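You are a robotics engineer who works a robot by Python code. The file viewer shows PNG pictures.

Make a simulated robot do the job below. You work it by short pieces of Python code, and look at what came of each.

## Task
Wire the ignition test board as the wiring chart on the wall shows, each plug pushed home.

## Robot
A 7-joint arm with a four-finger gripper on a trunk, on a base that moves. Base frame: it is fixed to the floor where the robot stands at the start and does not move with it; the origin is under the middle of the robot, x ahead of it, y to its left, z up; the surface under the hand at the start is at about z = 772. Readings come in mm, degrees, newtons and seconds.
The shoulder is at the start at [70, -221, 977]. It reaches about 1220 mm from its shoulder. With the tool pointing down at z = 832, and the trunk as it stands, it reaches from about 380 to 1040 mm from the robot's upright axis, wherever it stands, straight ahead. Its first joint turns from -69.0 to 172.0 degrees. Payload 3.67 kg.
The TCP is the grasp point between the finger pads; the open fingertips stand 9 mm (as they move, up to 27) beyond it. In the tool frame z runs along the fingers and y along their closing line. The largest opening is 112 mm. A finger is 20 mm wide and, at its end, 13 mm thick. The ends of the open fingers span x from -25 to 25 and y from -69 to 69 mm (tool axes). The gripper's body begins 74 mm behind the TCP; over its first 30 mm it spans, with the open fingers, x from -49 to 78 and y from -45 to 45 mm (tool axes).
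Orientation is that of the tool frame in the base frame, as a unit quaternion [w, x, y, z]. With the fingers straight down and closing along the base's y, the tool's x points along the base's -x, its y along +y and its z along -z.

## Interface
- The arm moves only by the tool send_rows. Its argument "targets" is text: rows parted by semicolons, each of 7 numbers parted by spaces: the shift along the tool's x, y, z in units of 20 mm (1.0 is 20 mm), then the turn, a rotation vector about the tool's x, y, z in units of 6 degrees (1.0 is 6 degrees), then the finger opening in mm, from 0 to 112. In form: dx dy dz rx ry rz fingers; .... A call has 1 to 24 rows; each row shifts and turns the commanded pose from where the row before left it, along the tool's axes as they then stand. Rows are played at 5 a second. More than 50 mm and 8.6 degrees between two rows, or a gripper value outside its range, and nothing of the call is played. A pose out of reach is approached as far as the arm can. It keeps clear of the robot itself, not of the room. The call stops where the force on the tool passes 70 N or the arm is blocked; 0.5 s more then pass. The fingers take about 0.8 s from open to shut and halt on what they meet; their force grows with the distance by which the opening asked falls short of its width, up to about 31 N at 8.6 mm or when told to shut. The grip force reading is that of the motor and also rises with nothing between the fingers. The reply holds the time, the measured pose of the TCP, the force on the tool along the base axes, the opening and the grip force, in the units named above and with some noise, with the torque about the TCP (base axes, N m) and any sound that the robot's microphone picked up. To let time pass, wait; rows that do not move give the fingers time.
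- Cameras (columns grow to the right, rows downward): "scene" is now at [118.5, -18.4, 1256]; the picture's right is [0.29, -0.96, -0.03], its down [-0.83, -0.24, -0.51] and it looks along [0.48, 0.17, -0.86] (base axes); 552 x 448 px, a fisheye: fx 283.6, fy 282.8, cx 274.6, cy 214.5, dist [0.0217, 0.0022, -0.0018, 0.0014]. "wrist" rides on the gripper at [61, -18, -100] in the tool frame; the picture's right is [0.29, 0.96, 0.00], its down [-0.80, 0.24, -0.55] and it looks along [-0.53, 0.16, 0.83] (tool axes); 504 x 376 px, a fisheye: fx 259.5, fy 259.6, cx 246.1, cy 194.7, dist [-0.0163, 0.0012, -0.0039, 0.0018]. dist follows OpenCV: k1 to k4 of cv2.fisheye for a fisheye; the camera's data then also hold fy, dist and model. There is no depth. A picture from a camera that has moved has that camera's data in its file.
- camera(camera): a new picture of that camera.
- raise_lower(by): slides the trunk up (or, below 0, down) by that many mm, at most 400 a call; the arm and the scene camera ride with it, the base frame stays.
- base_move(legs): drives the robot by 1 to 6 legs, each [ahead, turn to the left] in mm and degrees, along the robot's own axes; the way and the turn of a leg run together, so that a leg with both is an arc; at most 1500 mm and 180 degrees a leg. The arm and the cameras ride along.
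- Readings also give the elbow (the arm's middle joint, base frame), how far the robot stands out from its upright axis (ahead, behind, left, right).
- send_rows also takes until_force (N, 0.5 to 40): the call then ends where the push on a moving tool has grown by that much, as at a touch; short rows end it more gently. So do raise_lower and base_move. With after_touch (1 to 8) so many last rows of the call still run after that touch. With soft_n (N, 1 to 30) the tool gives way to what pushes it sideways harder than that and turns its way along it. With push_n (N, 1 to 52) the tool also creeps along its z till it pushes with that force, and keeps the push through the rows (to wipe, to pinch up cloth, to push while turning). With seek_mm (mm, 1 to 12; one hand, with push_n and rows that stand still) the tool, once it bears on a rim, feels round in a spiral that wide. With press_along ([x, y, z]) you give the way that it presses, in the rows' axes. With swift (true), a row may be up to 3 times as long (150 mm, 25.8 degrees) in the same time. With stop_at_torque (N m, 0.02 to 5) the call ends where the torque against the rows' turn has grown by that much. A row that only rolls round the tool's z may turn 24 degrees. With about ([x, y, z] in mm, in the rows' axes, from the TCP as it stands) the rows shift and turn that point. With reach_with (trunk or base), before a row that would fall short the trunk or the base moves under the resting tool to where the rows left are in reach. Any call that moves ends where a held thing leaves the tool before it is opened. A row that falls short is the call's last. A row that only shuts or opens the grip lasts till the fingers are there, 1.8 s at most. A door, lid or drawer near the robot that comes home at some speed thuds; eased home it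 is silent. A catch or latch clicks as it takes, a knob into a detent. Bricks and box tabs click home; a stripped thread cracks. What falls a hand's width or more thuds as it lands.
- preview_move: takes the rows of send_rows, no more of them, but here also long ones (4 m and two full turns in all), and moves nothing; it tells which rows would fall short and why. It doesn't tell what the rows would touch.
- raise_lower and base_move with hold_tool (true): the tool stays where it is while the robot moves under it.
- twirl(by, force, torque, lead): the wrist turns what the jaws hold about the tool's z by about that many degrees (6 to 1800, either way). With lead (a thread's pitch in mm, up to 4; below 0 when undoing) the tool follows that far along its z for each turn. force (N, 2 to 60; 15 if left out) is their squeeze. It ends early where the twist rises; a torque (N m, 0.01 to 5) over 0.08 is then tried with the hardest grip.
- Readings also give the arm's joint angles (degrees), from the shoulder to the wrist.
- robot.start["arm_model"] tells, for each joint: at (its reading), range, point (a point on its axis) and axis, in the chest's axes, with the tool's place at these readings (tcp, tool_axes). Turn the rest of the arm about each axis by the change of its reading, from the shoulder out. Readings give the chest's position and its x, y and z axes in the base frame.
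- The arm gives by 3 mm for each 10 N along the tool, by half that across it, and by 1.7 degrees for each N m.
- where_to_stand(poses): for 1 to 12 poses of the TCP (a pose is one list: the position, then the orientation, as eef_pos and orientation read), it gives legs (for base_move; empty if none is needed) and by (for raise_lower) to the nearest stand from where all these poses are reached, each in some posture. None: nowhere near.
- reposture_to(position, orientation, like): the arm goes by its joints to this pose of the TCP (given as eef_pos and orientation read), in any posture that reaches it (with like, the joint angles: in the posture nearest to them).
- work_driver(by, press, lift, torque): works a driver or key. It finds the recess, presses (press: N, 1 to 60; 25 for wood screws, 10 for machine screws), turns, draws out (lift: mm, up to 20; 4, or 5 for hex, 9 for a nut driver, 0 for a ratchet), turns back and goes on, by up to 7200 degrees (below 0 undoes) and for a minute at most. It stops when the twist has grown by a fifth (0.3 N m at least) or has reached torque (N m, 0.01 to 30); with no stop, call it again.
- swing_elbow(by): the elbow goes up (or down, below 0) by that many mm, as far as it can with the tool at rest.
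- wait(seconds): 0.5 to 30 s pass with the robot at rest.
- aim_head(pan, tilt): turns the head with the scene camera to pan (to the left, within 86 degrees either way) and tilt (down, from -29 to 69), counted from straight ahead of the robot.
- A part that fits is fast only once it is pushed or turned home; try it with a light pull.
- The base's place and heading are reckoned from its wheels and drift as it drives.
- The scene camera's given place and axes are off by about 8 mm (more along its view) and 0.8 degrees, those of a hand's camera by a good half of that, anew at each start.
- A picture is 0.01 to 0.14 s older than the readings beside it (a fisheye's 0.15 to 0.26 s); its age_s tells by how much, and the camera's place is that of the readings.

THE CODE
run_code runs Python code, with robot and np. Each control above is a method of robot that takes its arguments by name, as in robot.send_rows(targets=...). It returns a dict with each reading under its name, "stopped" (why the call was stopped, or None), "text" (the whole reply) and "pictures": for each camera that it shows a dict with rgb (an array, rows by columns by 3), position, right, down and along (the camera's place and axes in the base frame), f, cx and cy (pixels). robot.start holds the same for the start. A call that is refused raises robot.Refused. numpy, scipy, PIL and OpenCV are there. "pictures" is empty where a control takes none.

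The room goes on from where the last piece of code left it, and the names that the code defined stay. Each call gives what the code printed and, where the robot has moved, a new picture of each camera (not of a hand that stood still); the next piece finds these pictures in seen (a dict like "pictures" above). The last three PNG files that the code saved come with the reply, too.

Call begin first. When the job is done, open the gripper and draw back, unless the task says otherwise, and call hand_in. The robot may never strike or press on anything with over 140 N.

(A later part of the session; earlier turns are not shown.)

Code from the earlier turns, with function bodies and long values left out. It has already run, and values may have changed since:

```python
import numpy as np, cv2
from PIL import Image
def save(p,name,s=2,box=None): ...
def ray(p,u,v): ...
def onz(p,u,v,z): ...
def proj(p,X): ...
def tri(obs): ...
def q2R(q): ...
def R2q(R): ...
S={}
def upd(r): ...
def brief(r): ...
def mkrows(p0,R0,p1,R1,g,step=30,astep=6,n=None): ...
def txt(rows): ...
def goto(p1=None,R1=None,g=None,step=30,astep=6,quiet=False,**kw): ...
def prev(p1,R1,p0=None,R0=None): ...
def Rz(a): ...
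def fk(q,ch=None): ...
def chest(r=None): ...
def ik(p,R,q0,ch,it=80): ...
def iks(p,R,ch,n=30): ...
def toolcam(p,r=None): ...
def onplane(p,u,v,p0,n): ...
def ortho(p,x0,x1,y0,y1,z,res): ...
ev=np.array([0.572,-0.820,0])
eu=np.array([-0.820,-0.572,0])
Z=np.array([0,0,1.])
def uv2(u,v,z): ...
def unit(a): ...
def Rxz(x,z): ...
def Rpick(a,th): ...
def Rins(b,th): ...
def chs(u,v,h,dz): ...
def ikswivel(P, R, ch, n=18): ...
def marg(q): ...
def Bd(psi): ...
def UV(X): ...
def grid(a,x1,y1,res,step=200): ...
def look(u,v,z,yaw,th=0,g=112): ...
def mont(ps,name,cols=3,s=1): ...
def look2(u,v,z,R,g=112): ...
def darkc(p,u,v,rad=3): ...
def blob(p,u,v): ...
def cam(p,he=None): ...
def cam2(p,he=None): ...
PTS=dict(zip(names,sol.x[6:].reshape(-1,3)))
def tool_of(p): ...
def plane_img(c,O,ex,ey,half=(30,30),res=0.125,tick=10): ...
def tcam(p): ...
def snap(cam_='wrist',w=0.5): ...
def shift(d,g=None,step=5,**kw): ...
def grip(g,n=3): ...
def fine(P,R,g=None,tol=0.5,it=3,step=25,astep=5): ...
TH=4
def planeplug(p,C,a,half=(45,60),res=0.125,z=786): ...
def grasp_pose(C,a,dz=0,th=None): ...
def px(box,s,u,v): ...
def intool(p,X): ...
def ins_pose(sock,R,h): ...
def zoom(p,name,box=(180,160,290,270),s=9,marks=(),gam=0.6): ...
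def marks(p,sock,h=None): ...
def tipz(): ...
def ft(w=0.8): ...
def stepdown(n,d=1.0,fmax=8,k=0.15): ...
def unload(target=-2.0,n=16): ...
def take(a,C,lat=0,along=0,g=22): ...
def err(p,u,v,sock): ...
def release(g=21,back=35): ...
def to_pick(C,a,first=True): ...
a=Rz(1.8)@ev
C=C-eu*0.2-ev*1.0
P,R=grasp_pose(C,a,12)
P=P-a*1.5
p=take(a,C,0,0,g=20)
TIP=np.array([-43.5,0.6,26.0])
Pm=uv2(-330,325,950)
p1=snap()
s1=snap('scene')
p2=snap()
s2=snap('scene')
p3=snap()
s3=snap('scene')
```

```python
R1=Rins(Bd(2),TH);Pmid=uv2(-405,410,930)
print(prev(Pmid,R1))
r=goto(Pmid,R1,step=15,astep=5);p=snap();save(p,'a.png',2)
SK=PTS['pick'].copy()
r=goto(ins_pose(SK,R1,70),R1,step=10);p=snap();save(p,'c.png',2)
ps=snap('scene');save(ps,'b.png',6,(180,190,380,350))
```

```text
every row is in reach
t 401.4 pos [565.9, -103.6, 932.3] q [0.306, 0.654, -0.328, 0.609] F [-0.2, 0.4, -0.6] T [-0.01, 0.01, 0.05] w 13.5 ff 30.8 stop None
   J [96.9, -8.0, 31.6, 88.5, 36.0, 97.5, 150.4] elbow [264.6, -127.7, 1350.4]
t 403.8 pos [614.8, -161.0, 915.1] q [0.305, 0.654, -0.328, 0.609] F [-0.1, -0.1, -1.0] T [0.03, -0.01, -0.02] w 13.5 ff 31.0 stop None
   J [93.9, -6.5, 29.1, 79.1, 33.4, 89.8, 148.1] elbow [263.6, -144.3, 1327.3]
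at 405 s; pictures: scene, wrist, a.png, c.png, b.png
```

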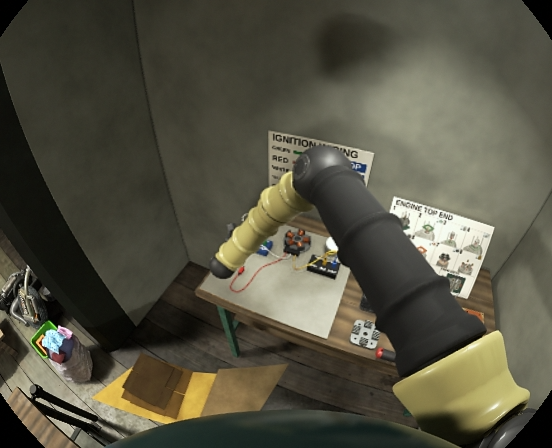

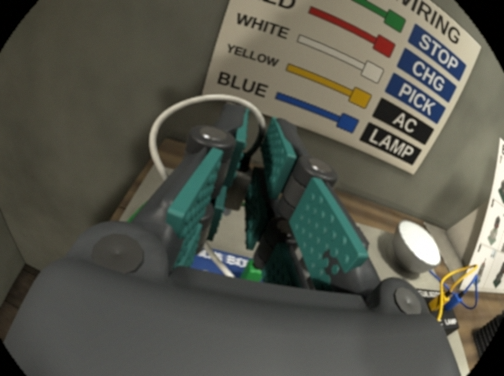

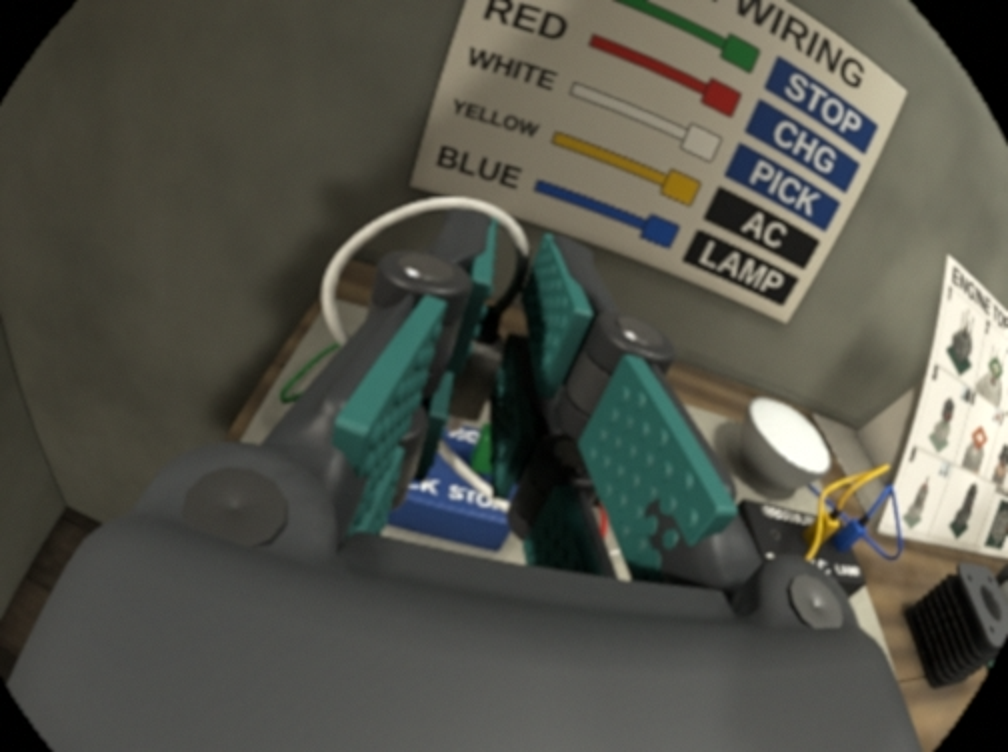

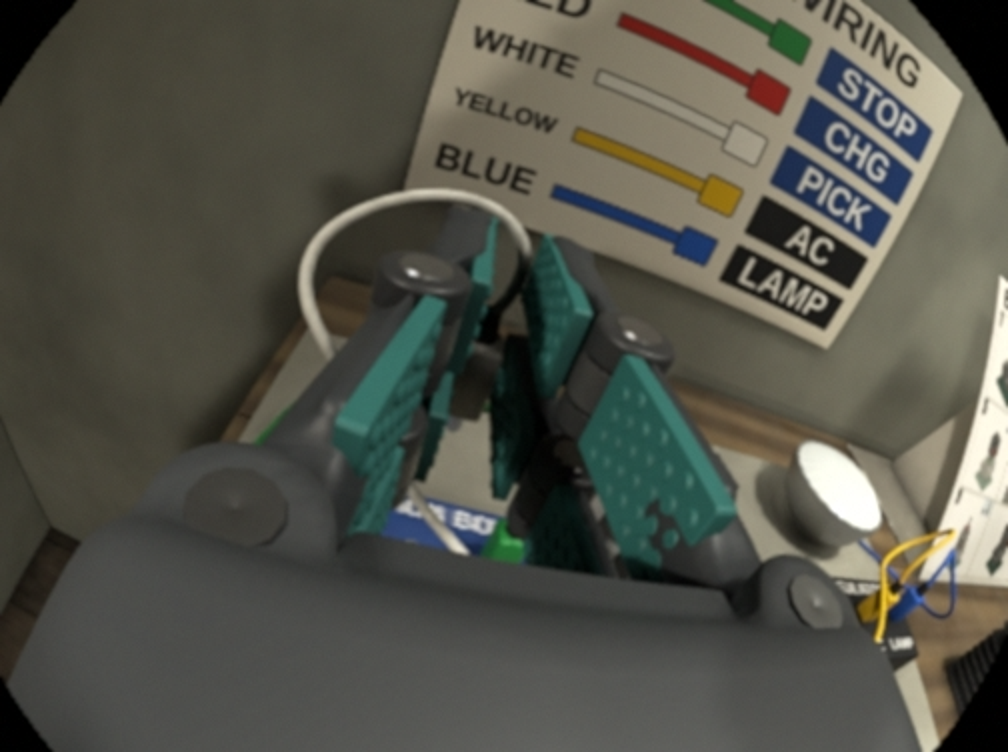

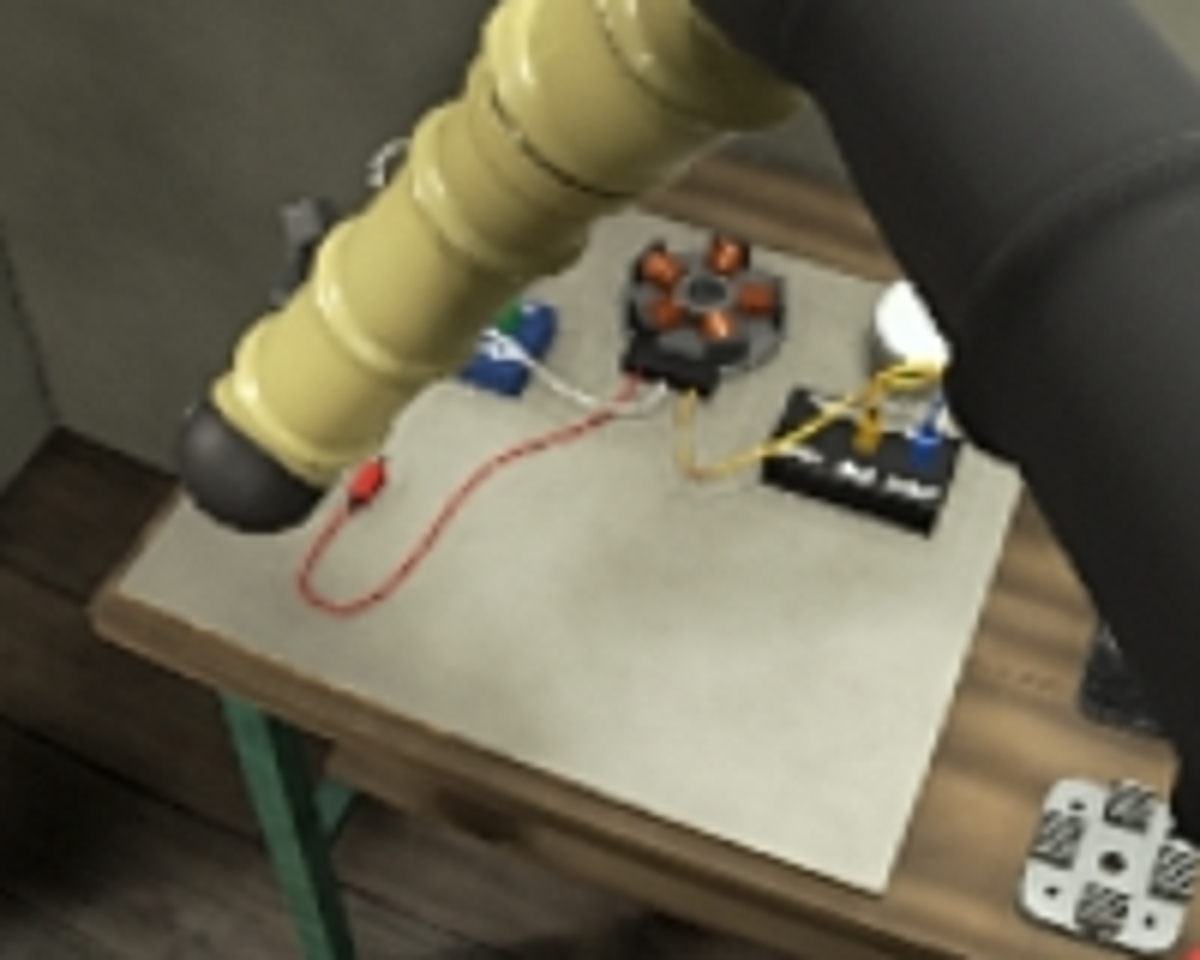

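```python
r=upd(robot.swing_elbow(by=-130));snap()
r=goto(ins_pose(SK,R1,45),R1,step=8);p1=snap()
r=goto(ins_pose(SK,R1,25),R1,step=5);p=snap();save(p1,'a.png',2);save(p,'c.png',2)
ps=snap('scene');save(ps,'b.png',8,(190,200,330,310))
```

```text
t 407.7 pos [613.5, -162.3, 891.7] q [0.305, 0.654, -0.328, 0.609] F [-0.3, 0.4, -0.8] T [-0.01, 0.0, 0.03] w 13.5 ff 30.9 stop None
   J [91.8, -3.7, 33.0, 78.8, 29.1, 91.7, 145.2] elbow [254.0, -164.9, 1291.2]
t 409.5 pos [612.1, -161.2, 870.7] q [0.306, 0.656, -0.322, 0.61] F [-0.3, -0.7, -1.2] T [0.0, -0.02, -0.03] w 13.5 ff 30.4 stop None
   J [89.9, -4.2, 32.3, 77.1, 28.2, 91.4, 145.5] elbow [255.6, -163.1, 1271.6]
at 411 s; pictures: scene, wrist, a.png, c.png, b.png
```

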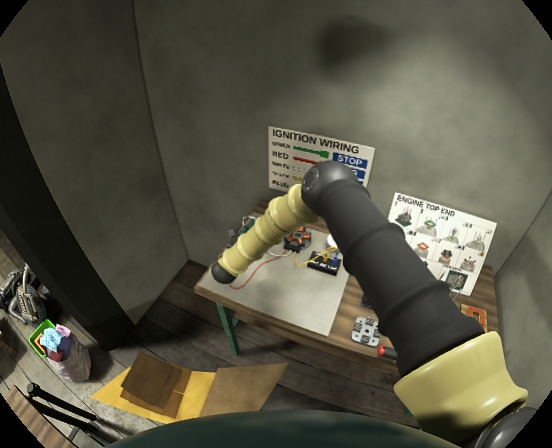

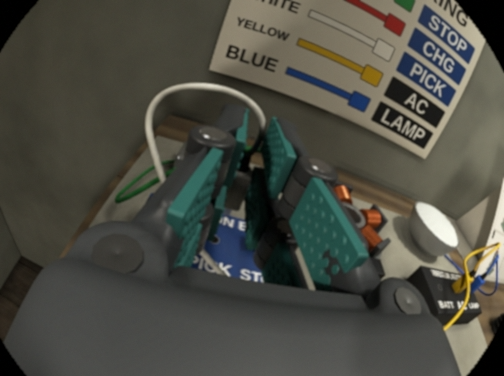

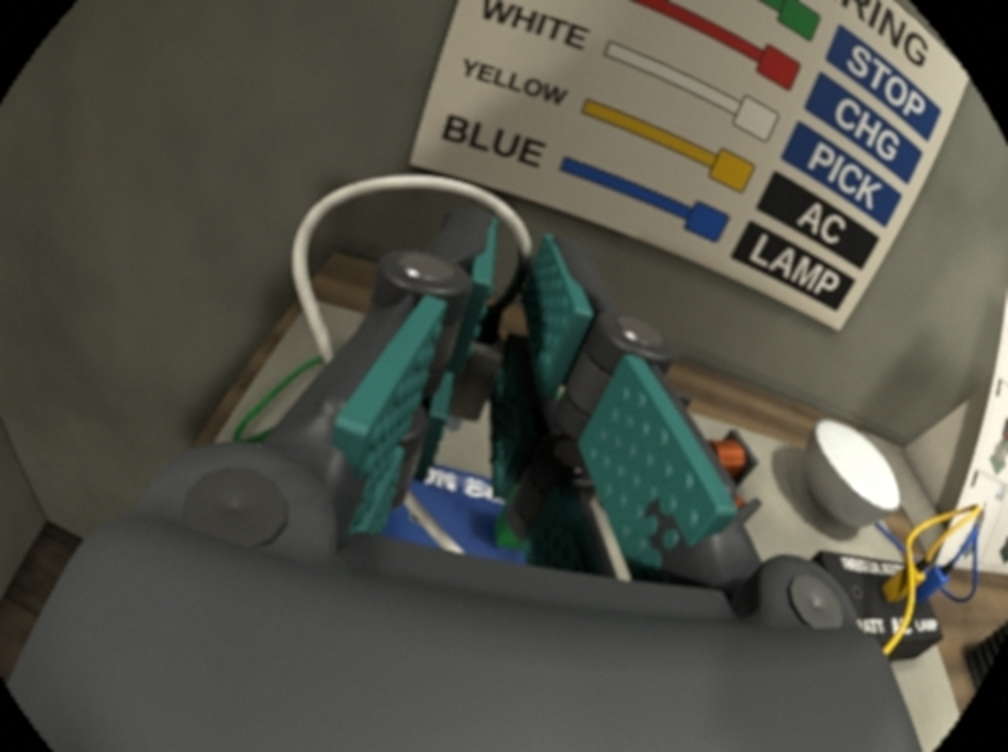

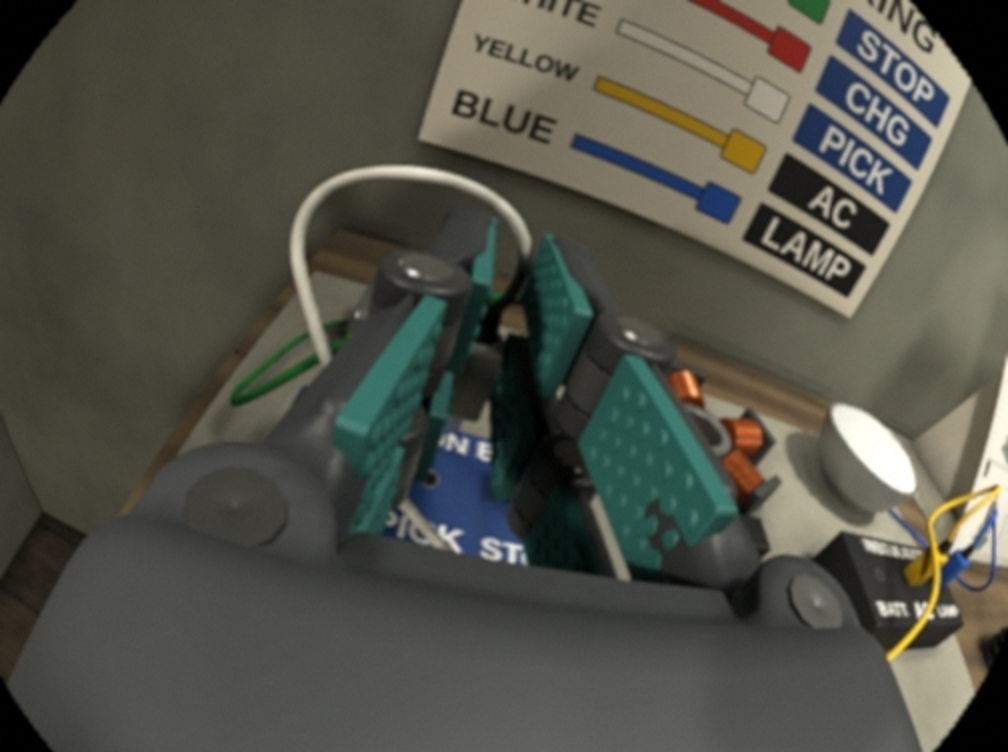

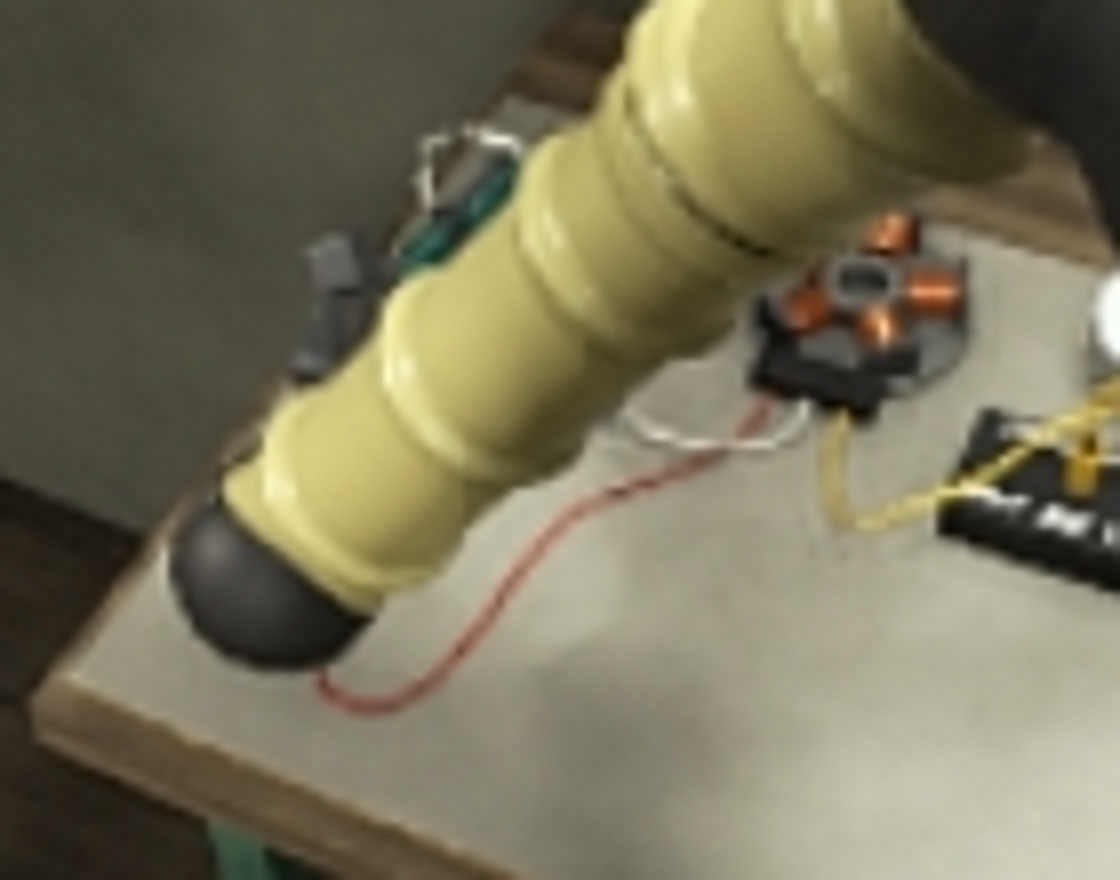

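```python
for psi in (-15,-25,-35):
    R2=Rins(Bd(psi),TH);P2=ins_pose(SK,R2,25);print(psi,prev(P2,R2));q=ik(ins_pose(SK,R2,-12),R2,S['r']['joint angles'],chest());print(q)
print(S['r']['trunk travel left (down, up)'])
```

```text
-15 every row is in reach
[ 81.431  -8.795  36.122  59.62   38.894  97.386 140.279]
-25 every row is in reach
[ 77.963 -11.783  37.741  49.029  44.533 100.822 136.546]
-35 every row is in reach
[ 72.952 -15.951  38.509  34.015  48.766 103.204 131.235]
[-754.0, 86.0]
at 411 s; pictures: scene, wrist
```

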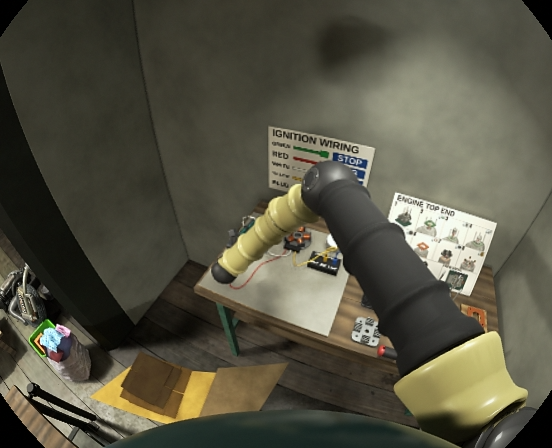

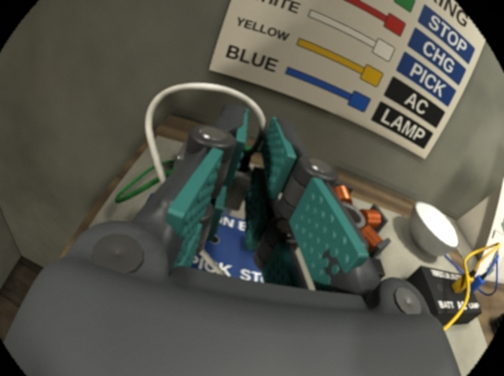

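```python
R1=Rins(Bd(-20),TH)
r=goto(ins_pose(SK,R1,25),R1,step=5,astep=2);p1=snap();save(p1,'a.png',2)
r=goto(ins_pose(SK,R1,10),R1,step=2,until_force=5);p=snap();print(UV(tipz()),p['F'])
zoom(p,'b.png',marks=marks(p,SK),gam=0.6)
```

```text
t 413.2 pos [622.3, -155.6, 872.0] q [0.416, 0.578, -0.445, 0.543] F [0.2, -0.3, 0.4] T [0.02, 0.02, 0.02] w 13.5 ff 30.6 stop None
   J [83.3, -8.7, 39.0, 59.6, 41.7, 101.4, 138.2] elbow [260.8, -115.3, 1217.8]
t 415.7 pos [621.2, -156.8, 855.8] q [0.412, 0.582, -0.447, 0.54] F [0.4, -0.2, 0.0] T [0.02, -0.03, -0.01] w 13.5 ff 31.2 stop None
   J [82.0, -8.8, 38.9, 58.0, 41.4, 100.3, 138.2] elbow [261.2, -111.8, 1207.4]
[-412.6  507.7  810.9] [ 0.8 -0.1 -0.1]
at 416 s; pictures: scene, wrist, a.png, b.png
```

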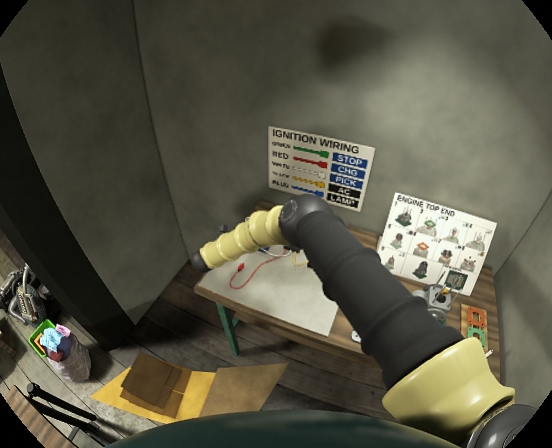

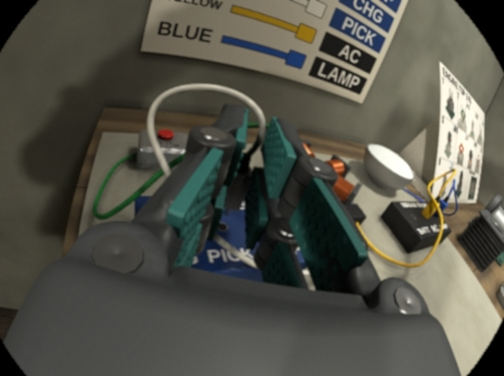

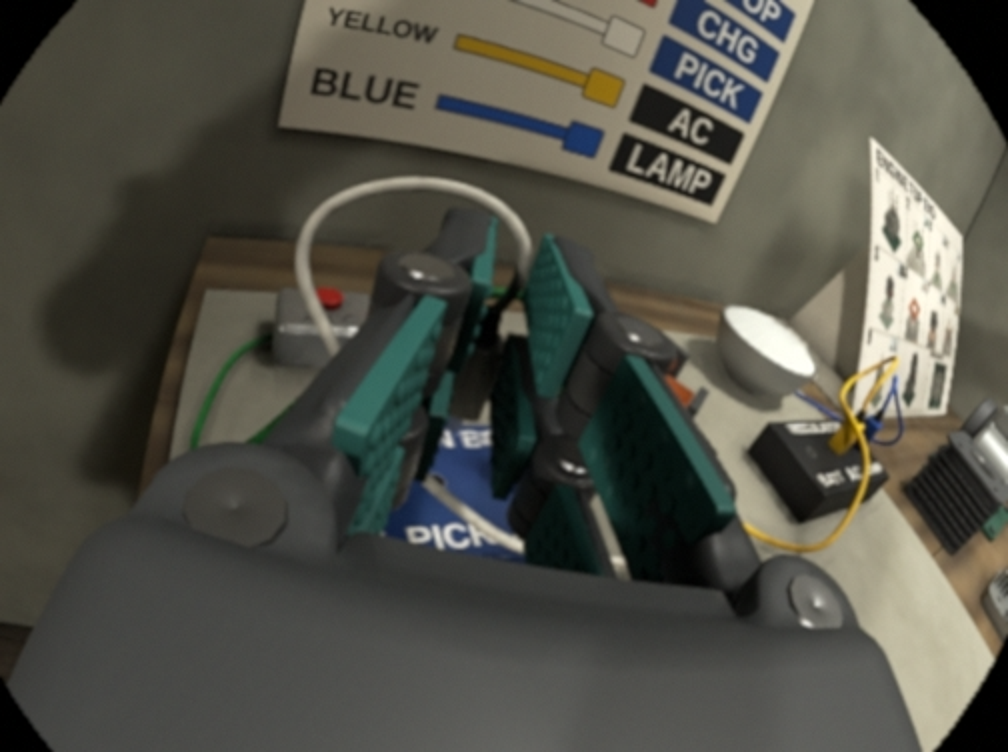

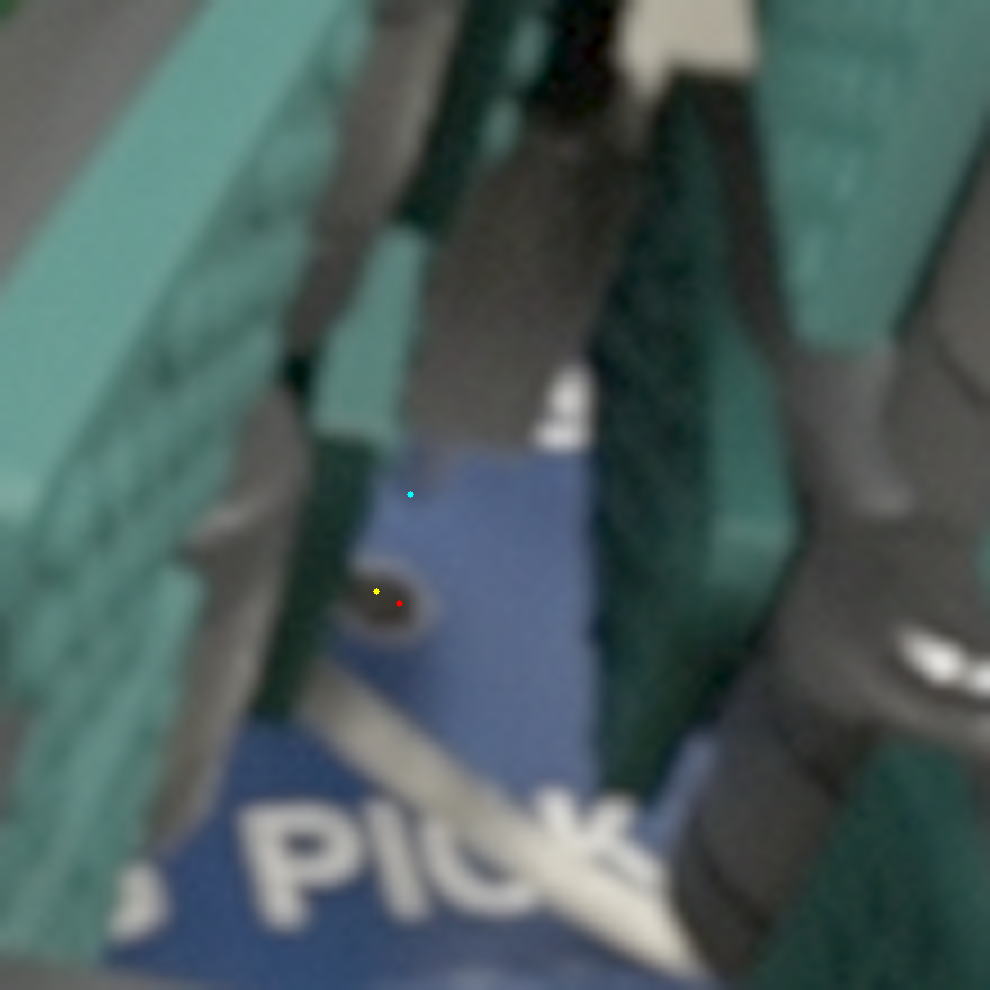

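```python
d=err(p,388,603,SK)
shift(-7*Z+d*0.7,step=1.5);p=snap();print(UV(tipz()),p['F']);zoom(p,'a.png',marks=marks(p,SK),gam=0.6)
```

```text
socket - tip [  0.6  -1.2 -10.2]
[-410.9  507.6  804.1] [-0.2  0.3  0. ]
at 418 s; pictures: scene, wrist, a.png
```

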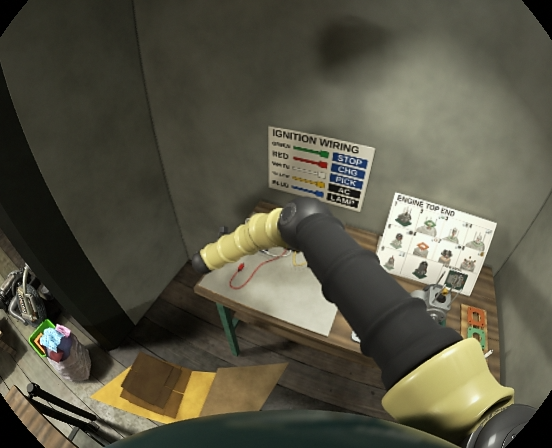

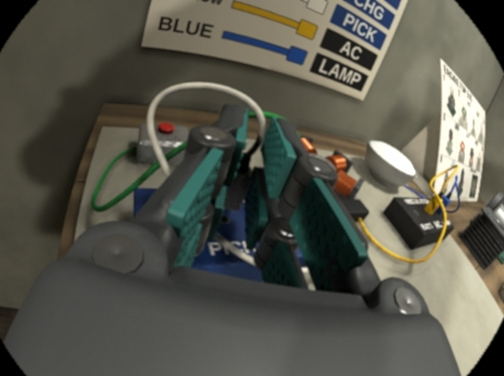

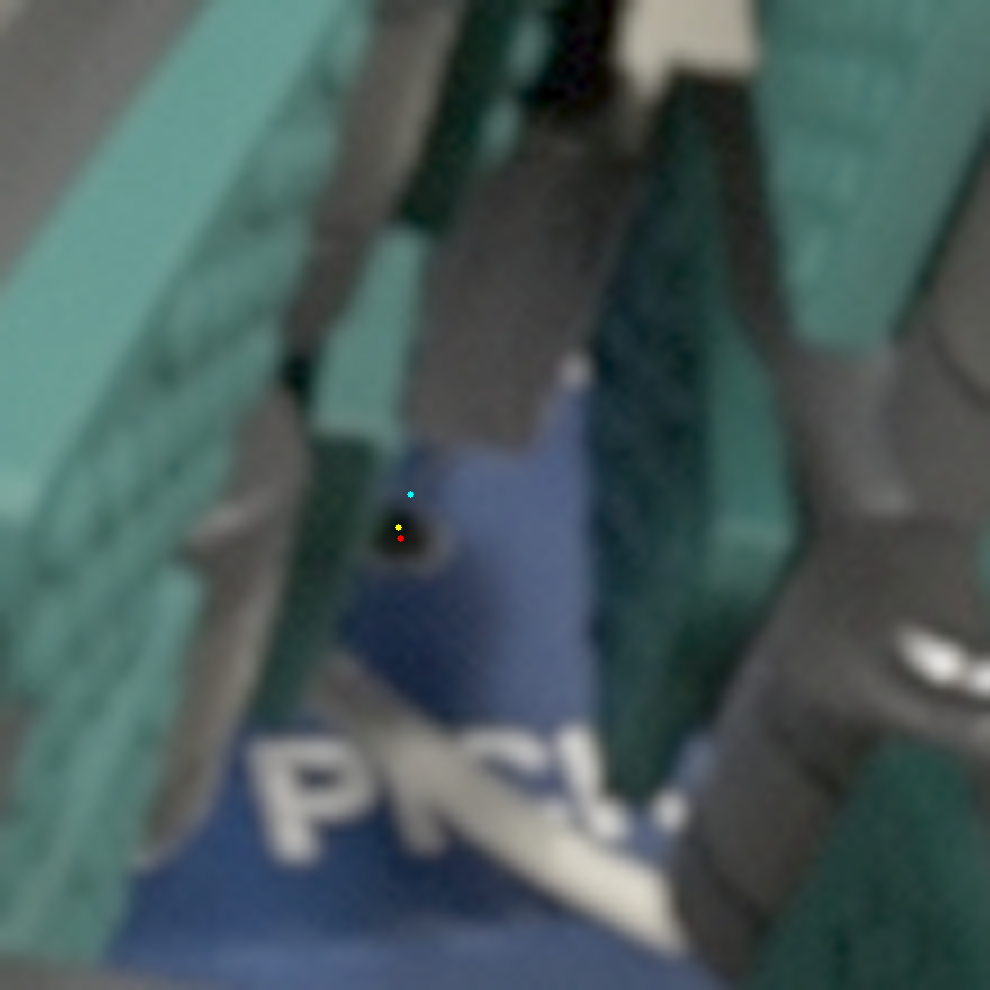

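```python
d=err(p,406,535,SK)
shift(-1*Z+d*0.7,step=1.5)
stepdown(8,fmax=5)
p=snap();zoom(p,'a.png',marks=marks(p,SK),gam=0.5)
```

```text
socket - tip [ 0.4 -0.8 -3.3]
0 tip [-411.4  504.1  801.8] Fuvz [ 0.2 -0.2 -1.1] Tuvz [-0.    0.01 -0.01] 13.5 [] 
1 tip [-410.8  505.8  800.6] Fuvz [0.  0.6 0.2] Tuvz [ 0.03 -0.01 -0.01] 13.5 [] 
2 tip [-410.5  506.2  799.9] Fuvz [-1.1  1.   0.4] Tuvz [ 0.02  0.03 -0.03] 13.5 [] 
3 tip [-411.1  505.2  799.2] Fuvz [-0.6 -0.5  1.2] Tuvz [ 0.06  0.02 -0.02] 13.5 [] 
4 tip [-411.1  504.3  797.3] Fuvz [-1.1  1.6  2.5] Tuvz [0.08 0.06 0.02] 13.5 [] 
5 tip [-411.   506.   796.1] Fuvz [-0.9 -0.7  3.1] Tuvz [0.07 0.01 0.01] 13.5 [] 
6 tip [-411.1  505.9  795.8] Fuvz [-0.1 -0.9  4. ] Tuvz [ 0.05 -0.03 -0.01] 13.5 [] 
7 tip [-410.9  504.8  796.8] Fuvz [ 0.1 -0.7  4.7] Tuvz [ 0.09 -0.03  0.  ] 13.5 []
at 428 s; pictures: scene, wrist, a.png
```

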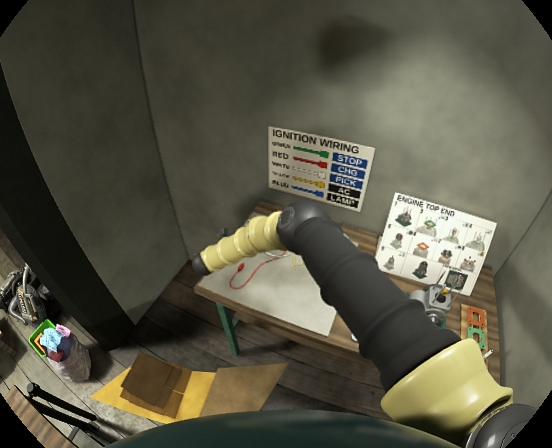

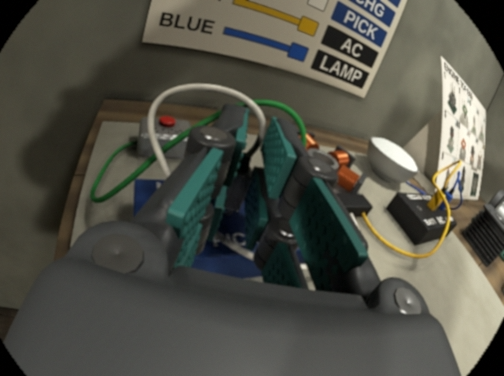

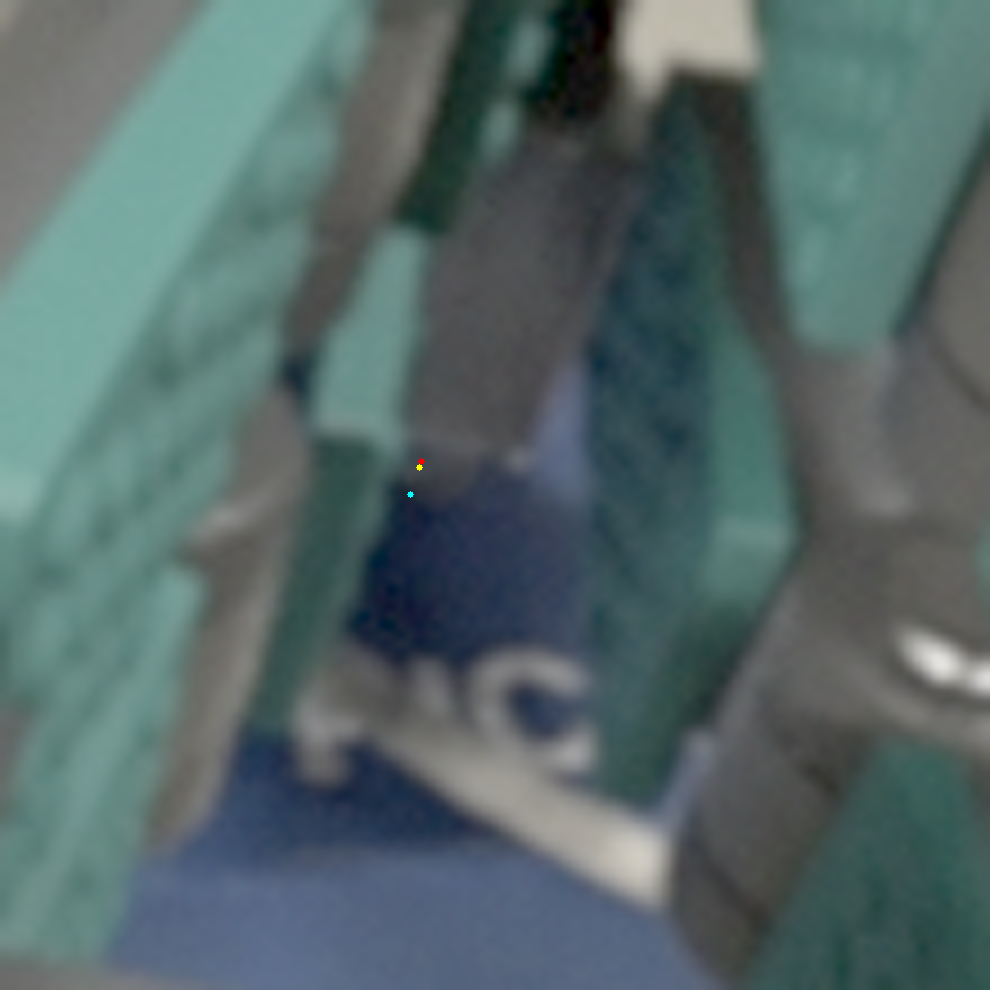

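```python
stepdown(17,fmax=18)
p=snap();zoom(p,'a.png',marks=marks(p,SK),gam=0.5)
```

```text
0 tip [-411.1  504.8  796.4] Fuvz [ 0.5 -0.7  6. ] Tuvz [ 0.11 -0.05  0.  ] 13.5 [] 
1 tip [-411.6  506.   794.7] Fuvz [ 0.7 -0.9  8.6] Tuvz [ 0.15 -0.05  0.05] 13.5 [] 
2 tip [-411.5  506.   794.6] Fuvz [-0.6 -0.5  8.9] Tuvz [ 0.17 -0.08 -0.04] 13.5 [] 
3 tip [-410.9  506.5  794.7] Fuvz [-0.1 -0.4 10.3] Tuvz [ 0.17 -0.11 -0.02] 13.5 [] 
4 tip [-410.9  506.5  794.5] Fuvz [ 1.2 -0.1 10.6] Tuvz [ 0.19 -0.13  0.02] 13.5 [] 
5 tip [-411.8  505.3  792.4] Fuvz [0.6 0.  8.2] Tuvz [ 0.18 -0.06 -0.02] 13.5 [] 
6 tip [-411.3  504.9  790.7] Fuvz [ 0.2 -0.4  9.3] Tuvz [ 0.18 -0.07 -0.02] 13.5 ['heard: snap'] 
7 tip [-411.   504.7  790. ] Fuvz [ 1.  -0.2  9.7] Tuvz [ 0.2  -0.08 -0.01] 13.5 [] 
8 tip [-411.3  504.3  790.7] Fuvz [ 1.5 -0.9  9.6] Tuvz [ 0.19 -0.1  -0.04] 13.5 [] 
9 tip [-411.4  504.4  790.7] Fuvz [ 1.6 -0.3 12.6] Tuvz [ 0.27 -0.19 -0.01] 13.5 [] 
10 tip [-411.3  504.3  790.7] Fuvz [-0.1 -0.8 16.2] Tuvz [ 0.28 -0.17 -0.02] 13.5 [] 
11 tip [-411.4  504.4  790.7] Fuvz [-0.6 -1.4 17.5] Tuvz [ 0.3  -0.16  0.02] 13.5 [] 
12 tip [-411.3  504.4  790.7] Fuvz [ 2.1 -2.1 20.7] Tuvz [ 0.32 -0.24 -0.02] 13.5 []
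at 442 s; pictures: scene, wrist, a.png
```

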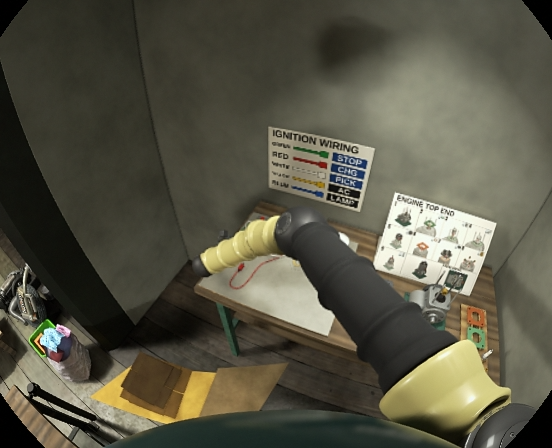

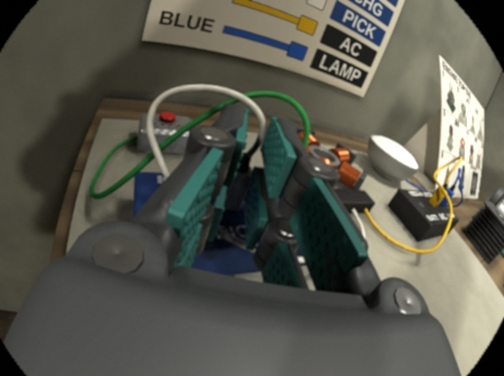

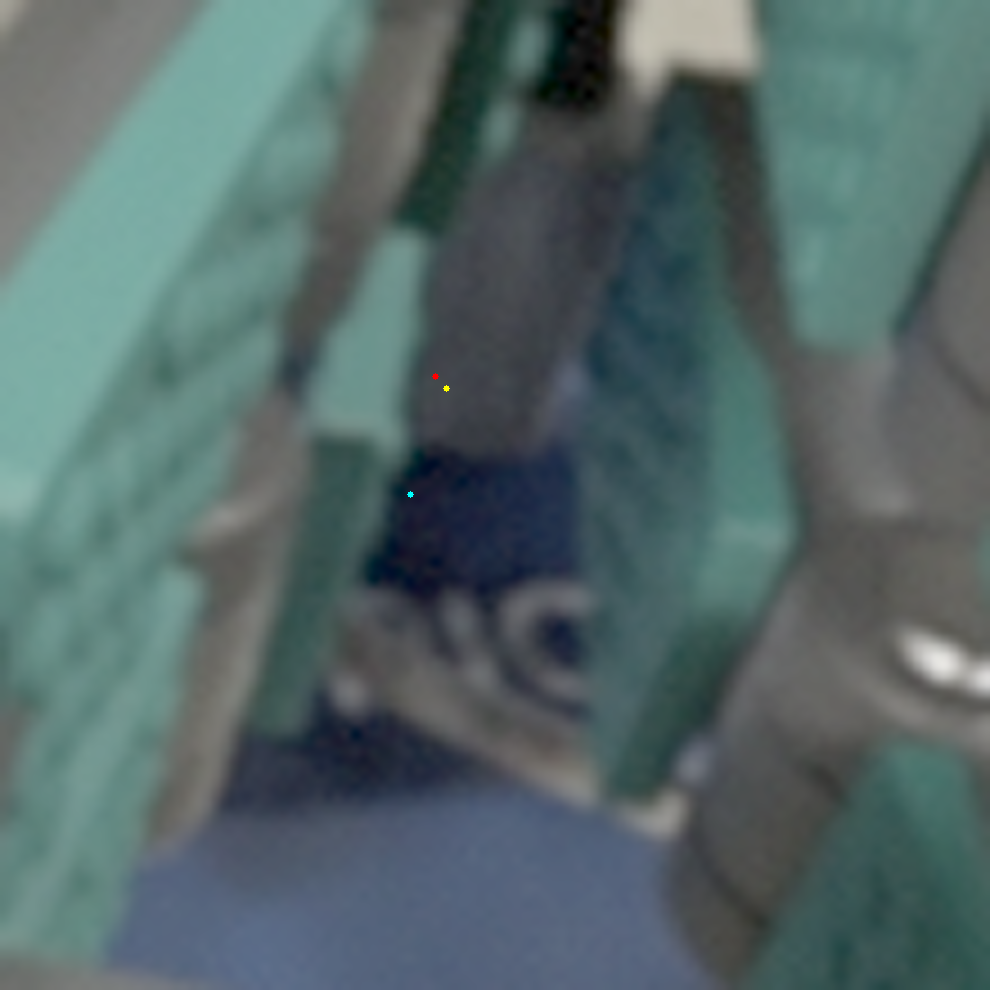

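```python
unload()
release(g=19,back=70)
p=snap();save(p,'a.png',2)
```

```text
unload [-411.3  504.4  790.7] [ 1.8 -2.3 20.6]
   unload [-411.4  504.4  790.7] [ 1.8 -1.3 15.1]
   unload [-411.4  504.4  790.6] [ 0.7  1.  10.3]
   unload [-411.3  504.3  790.7] [ 1.2 -0.2  5.8]
   unload [-411.4  504.3  790.7] [0.8 0.3 2.5]
   unload [-411.3  504.3  790.8] [-1.1  0.7  0.6]
   unload [-411.3  504.3  790.7] [ 0.8 -0.1 -2.2]
reseat [-411.4  504.3  790.7] [-1.9  1.5  6.3]
w 18.8 [-0.4, 0.3, 0.3]
[-0.4, -1.1, 0.0] None
at 456 s; pictures: scene, wrist, a.png
```

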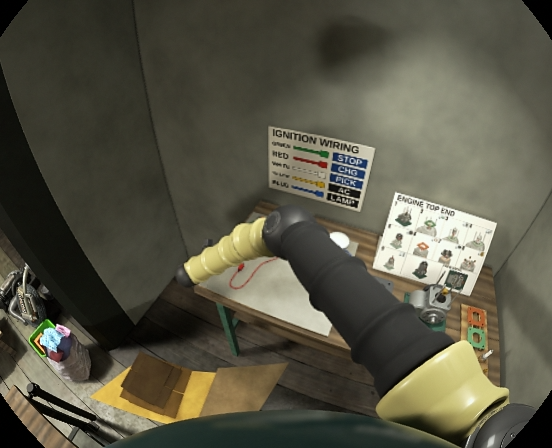

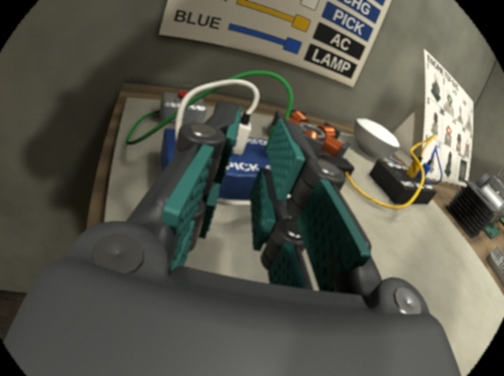

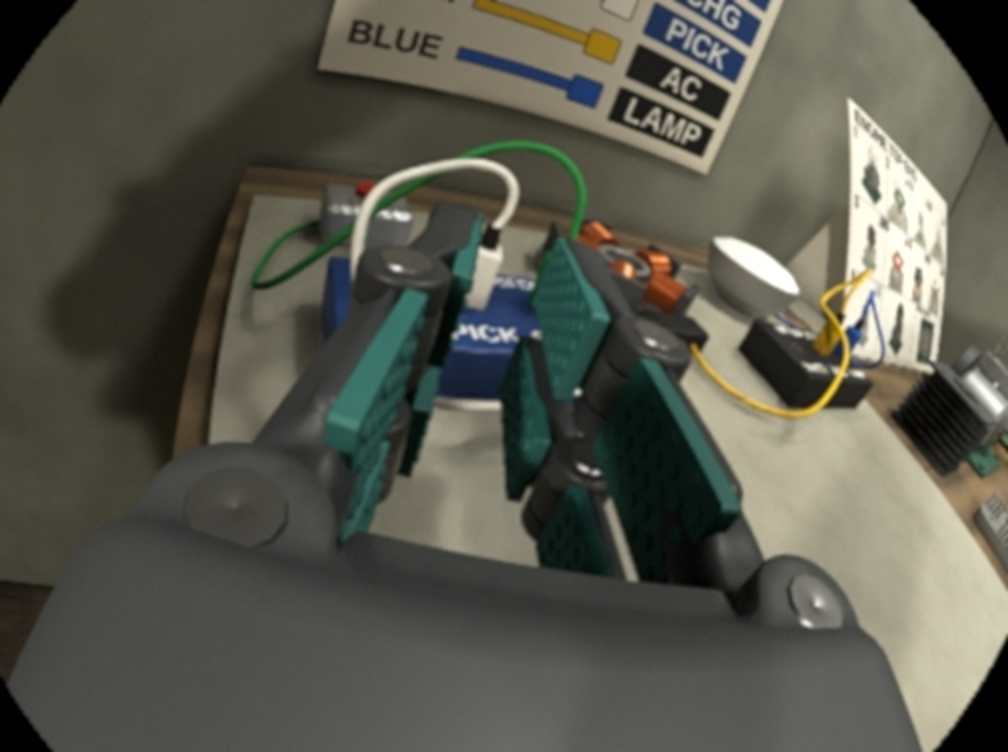

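```python
b=S['R'][:,2].copy();b[2]=0;b=unit(b)
shift(-b*20+10*Z,step=6);shift(55*Z,step=12);snap()
goto(uv2(-440,400,885),Rins(Bd(0),25),g=112,quiet=True);pA=snap();save(pA,'a.png',2.5)
goto(uv2(-430,480,940),Rpick(-ev,15),quiet=True);pB=snap();save(pB,'b.png',2.5)
ps=snap('scene');save(ps,'c.png',8,(190,200,330,310))
```

```text
at 466 s; pictures: scene, wrist, a.png, b.png, c.png
```

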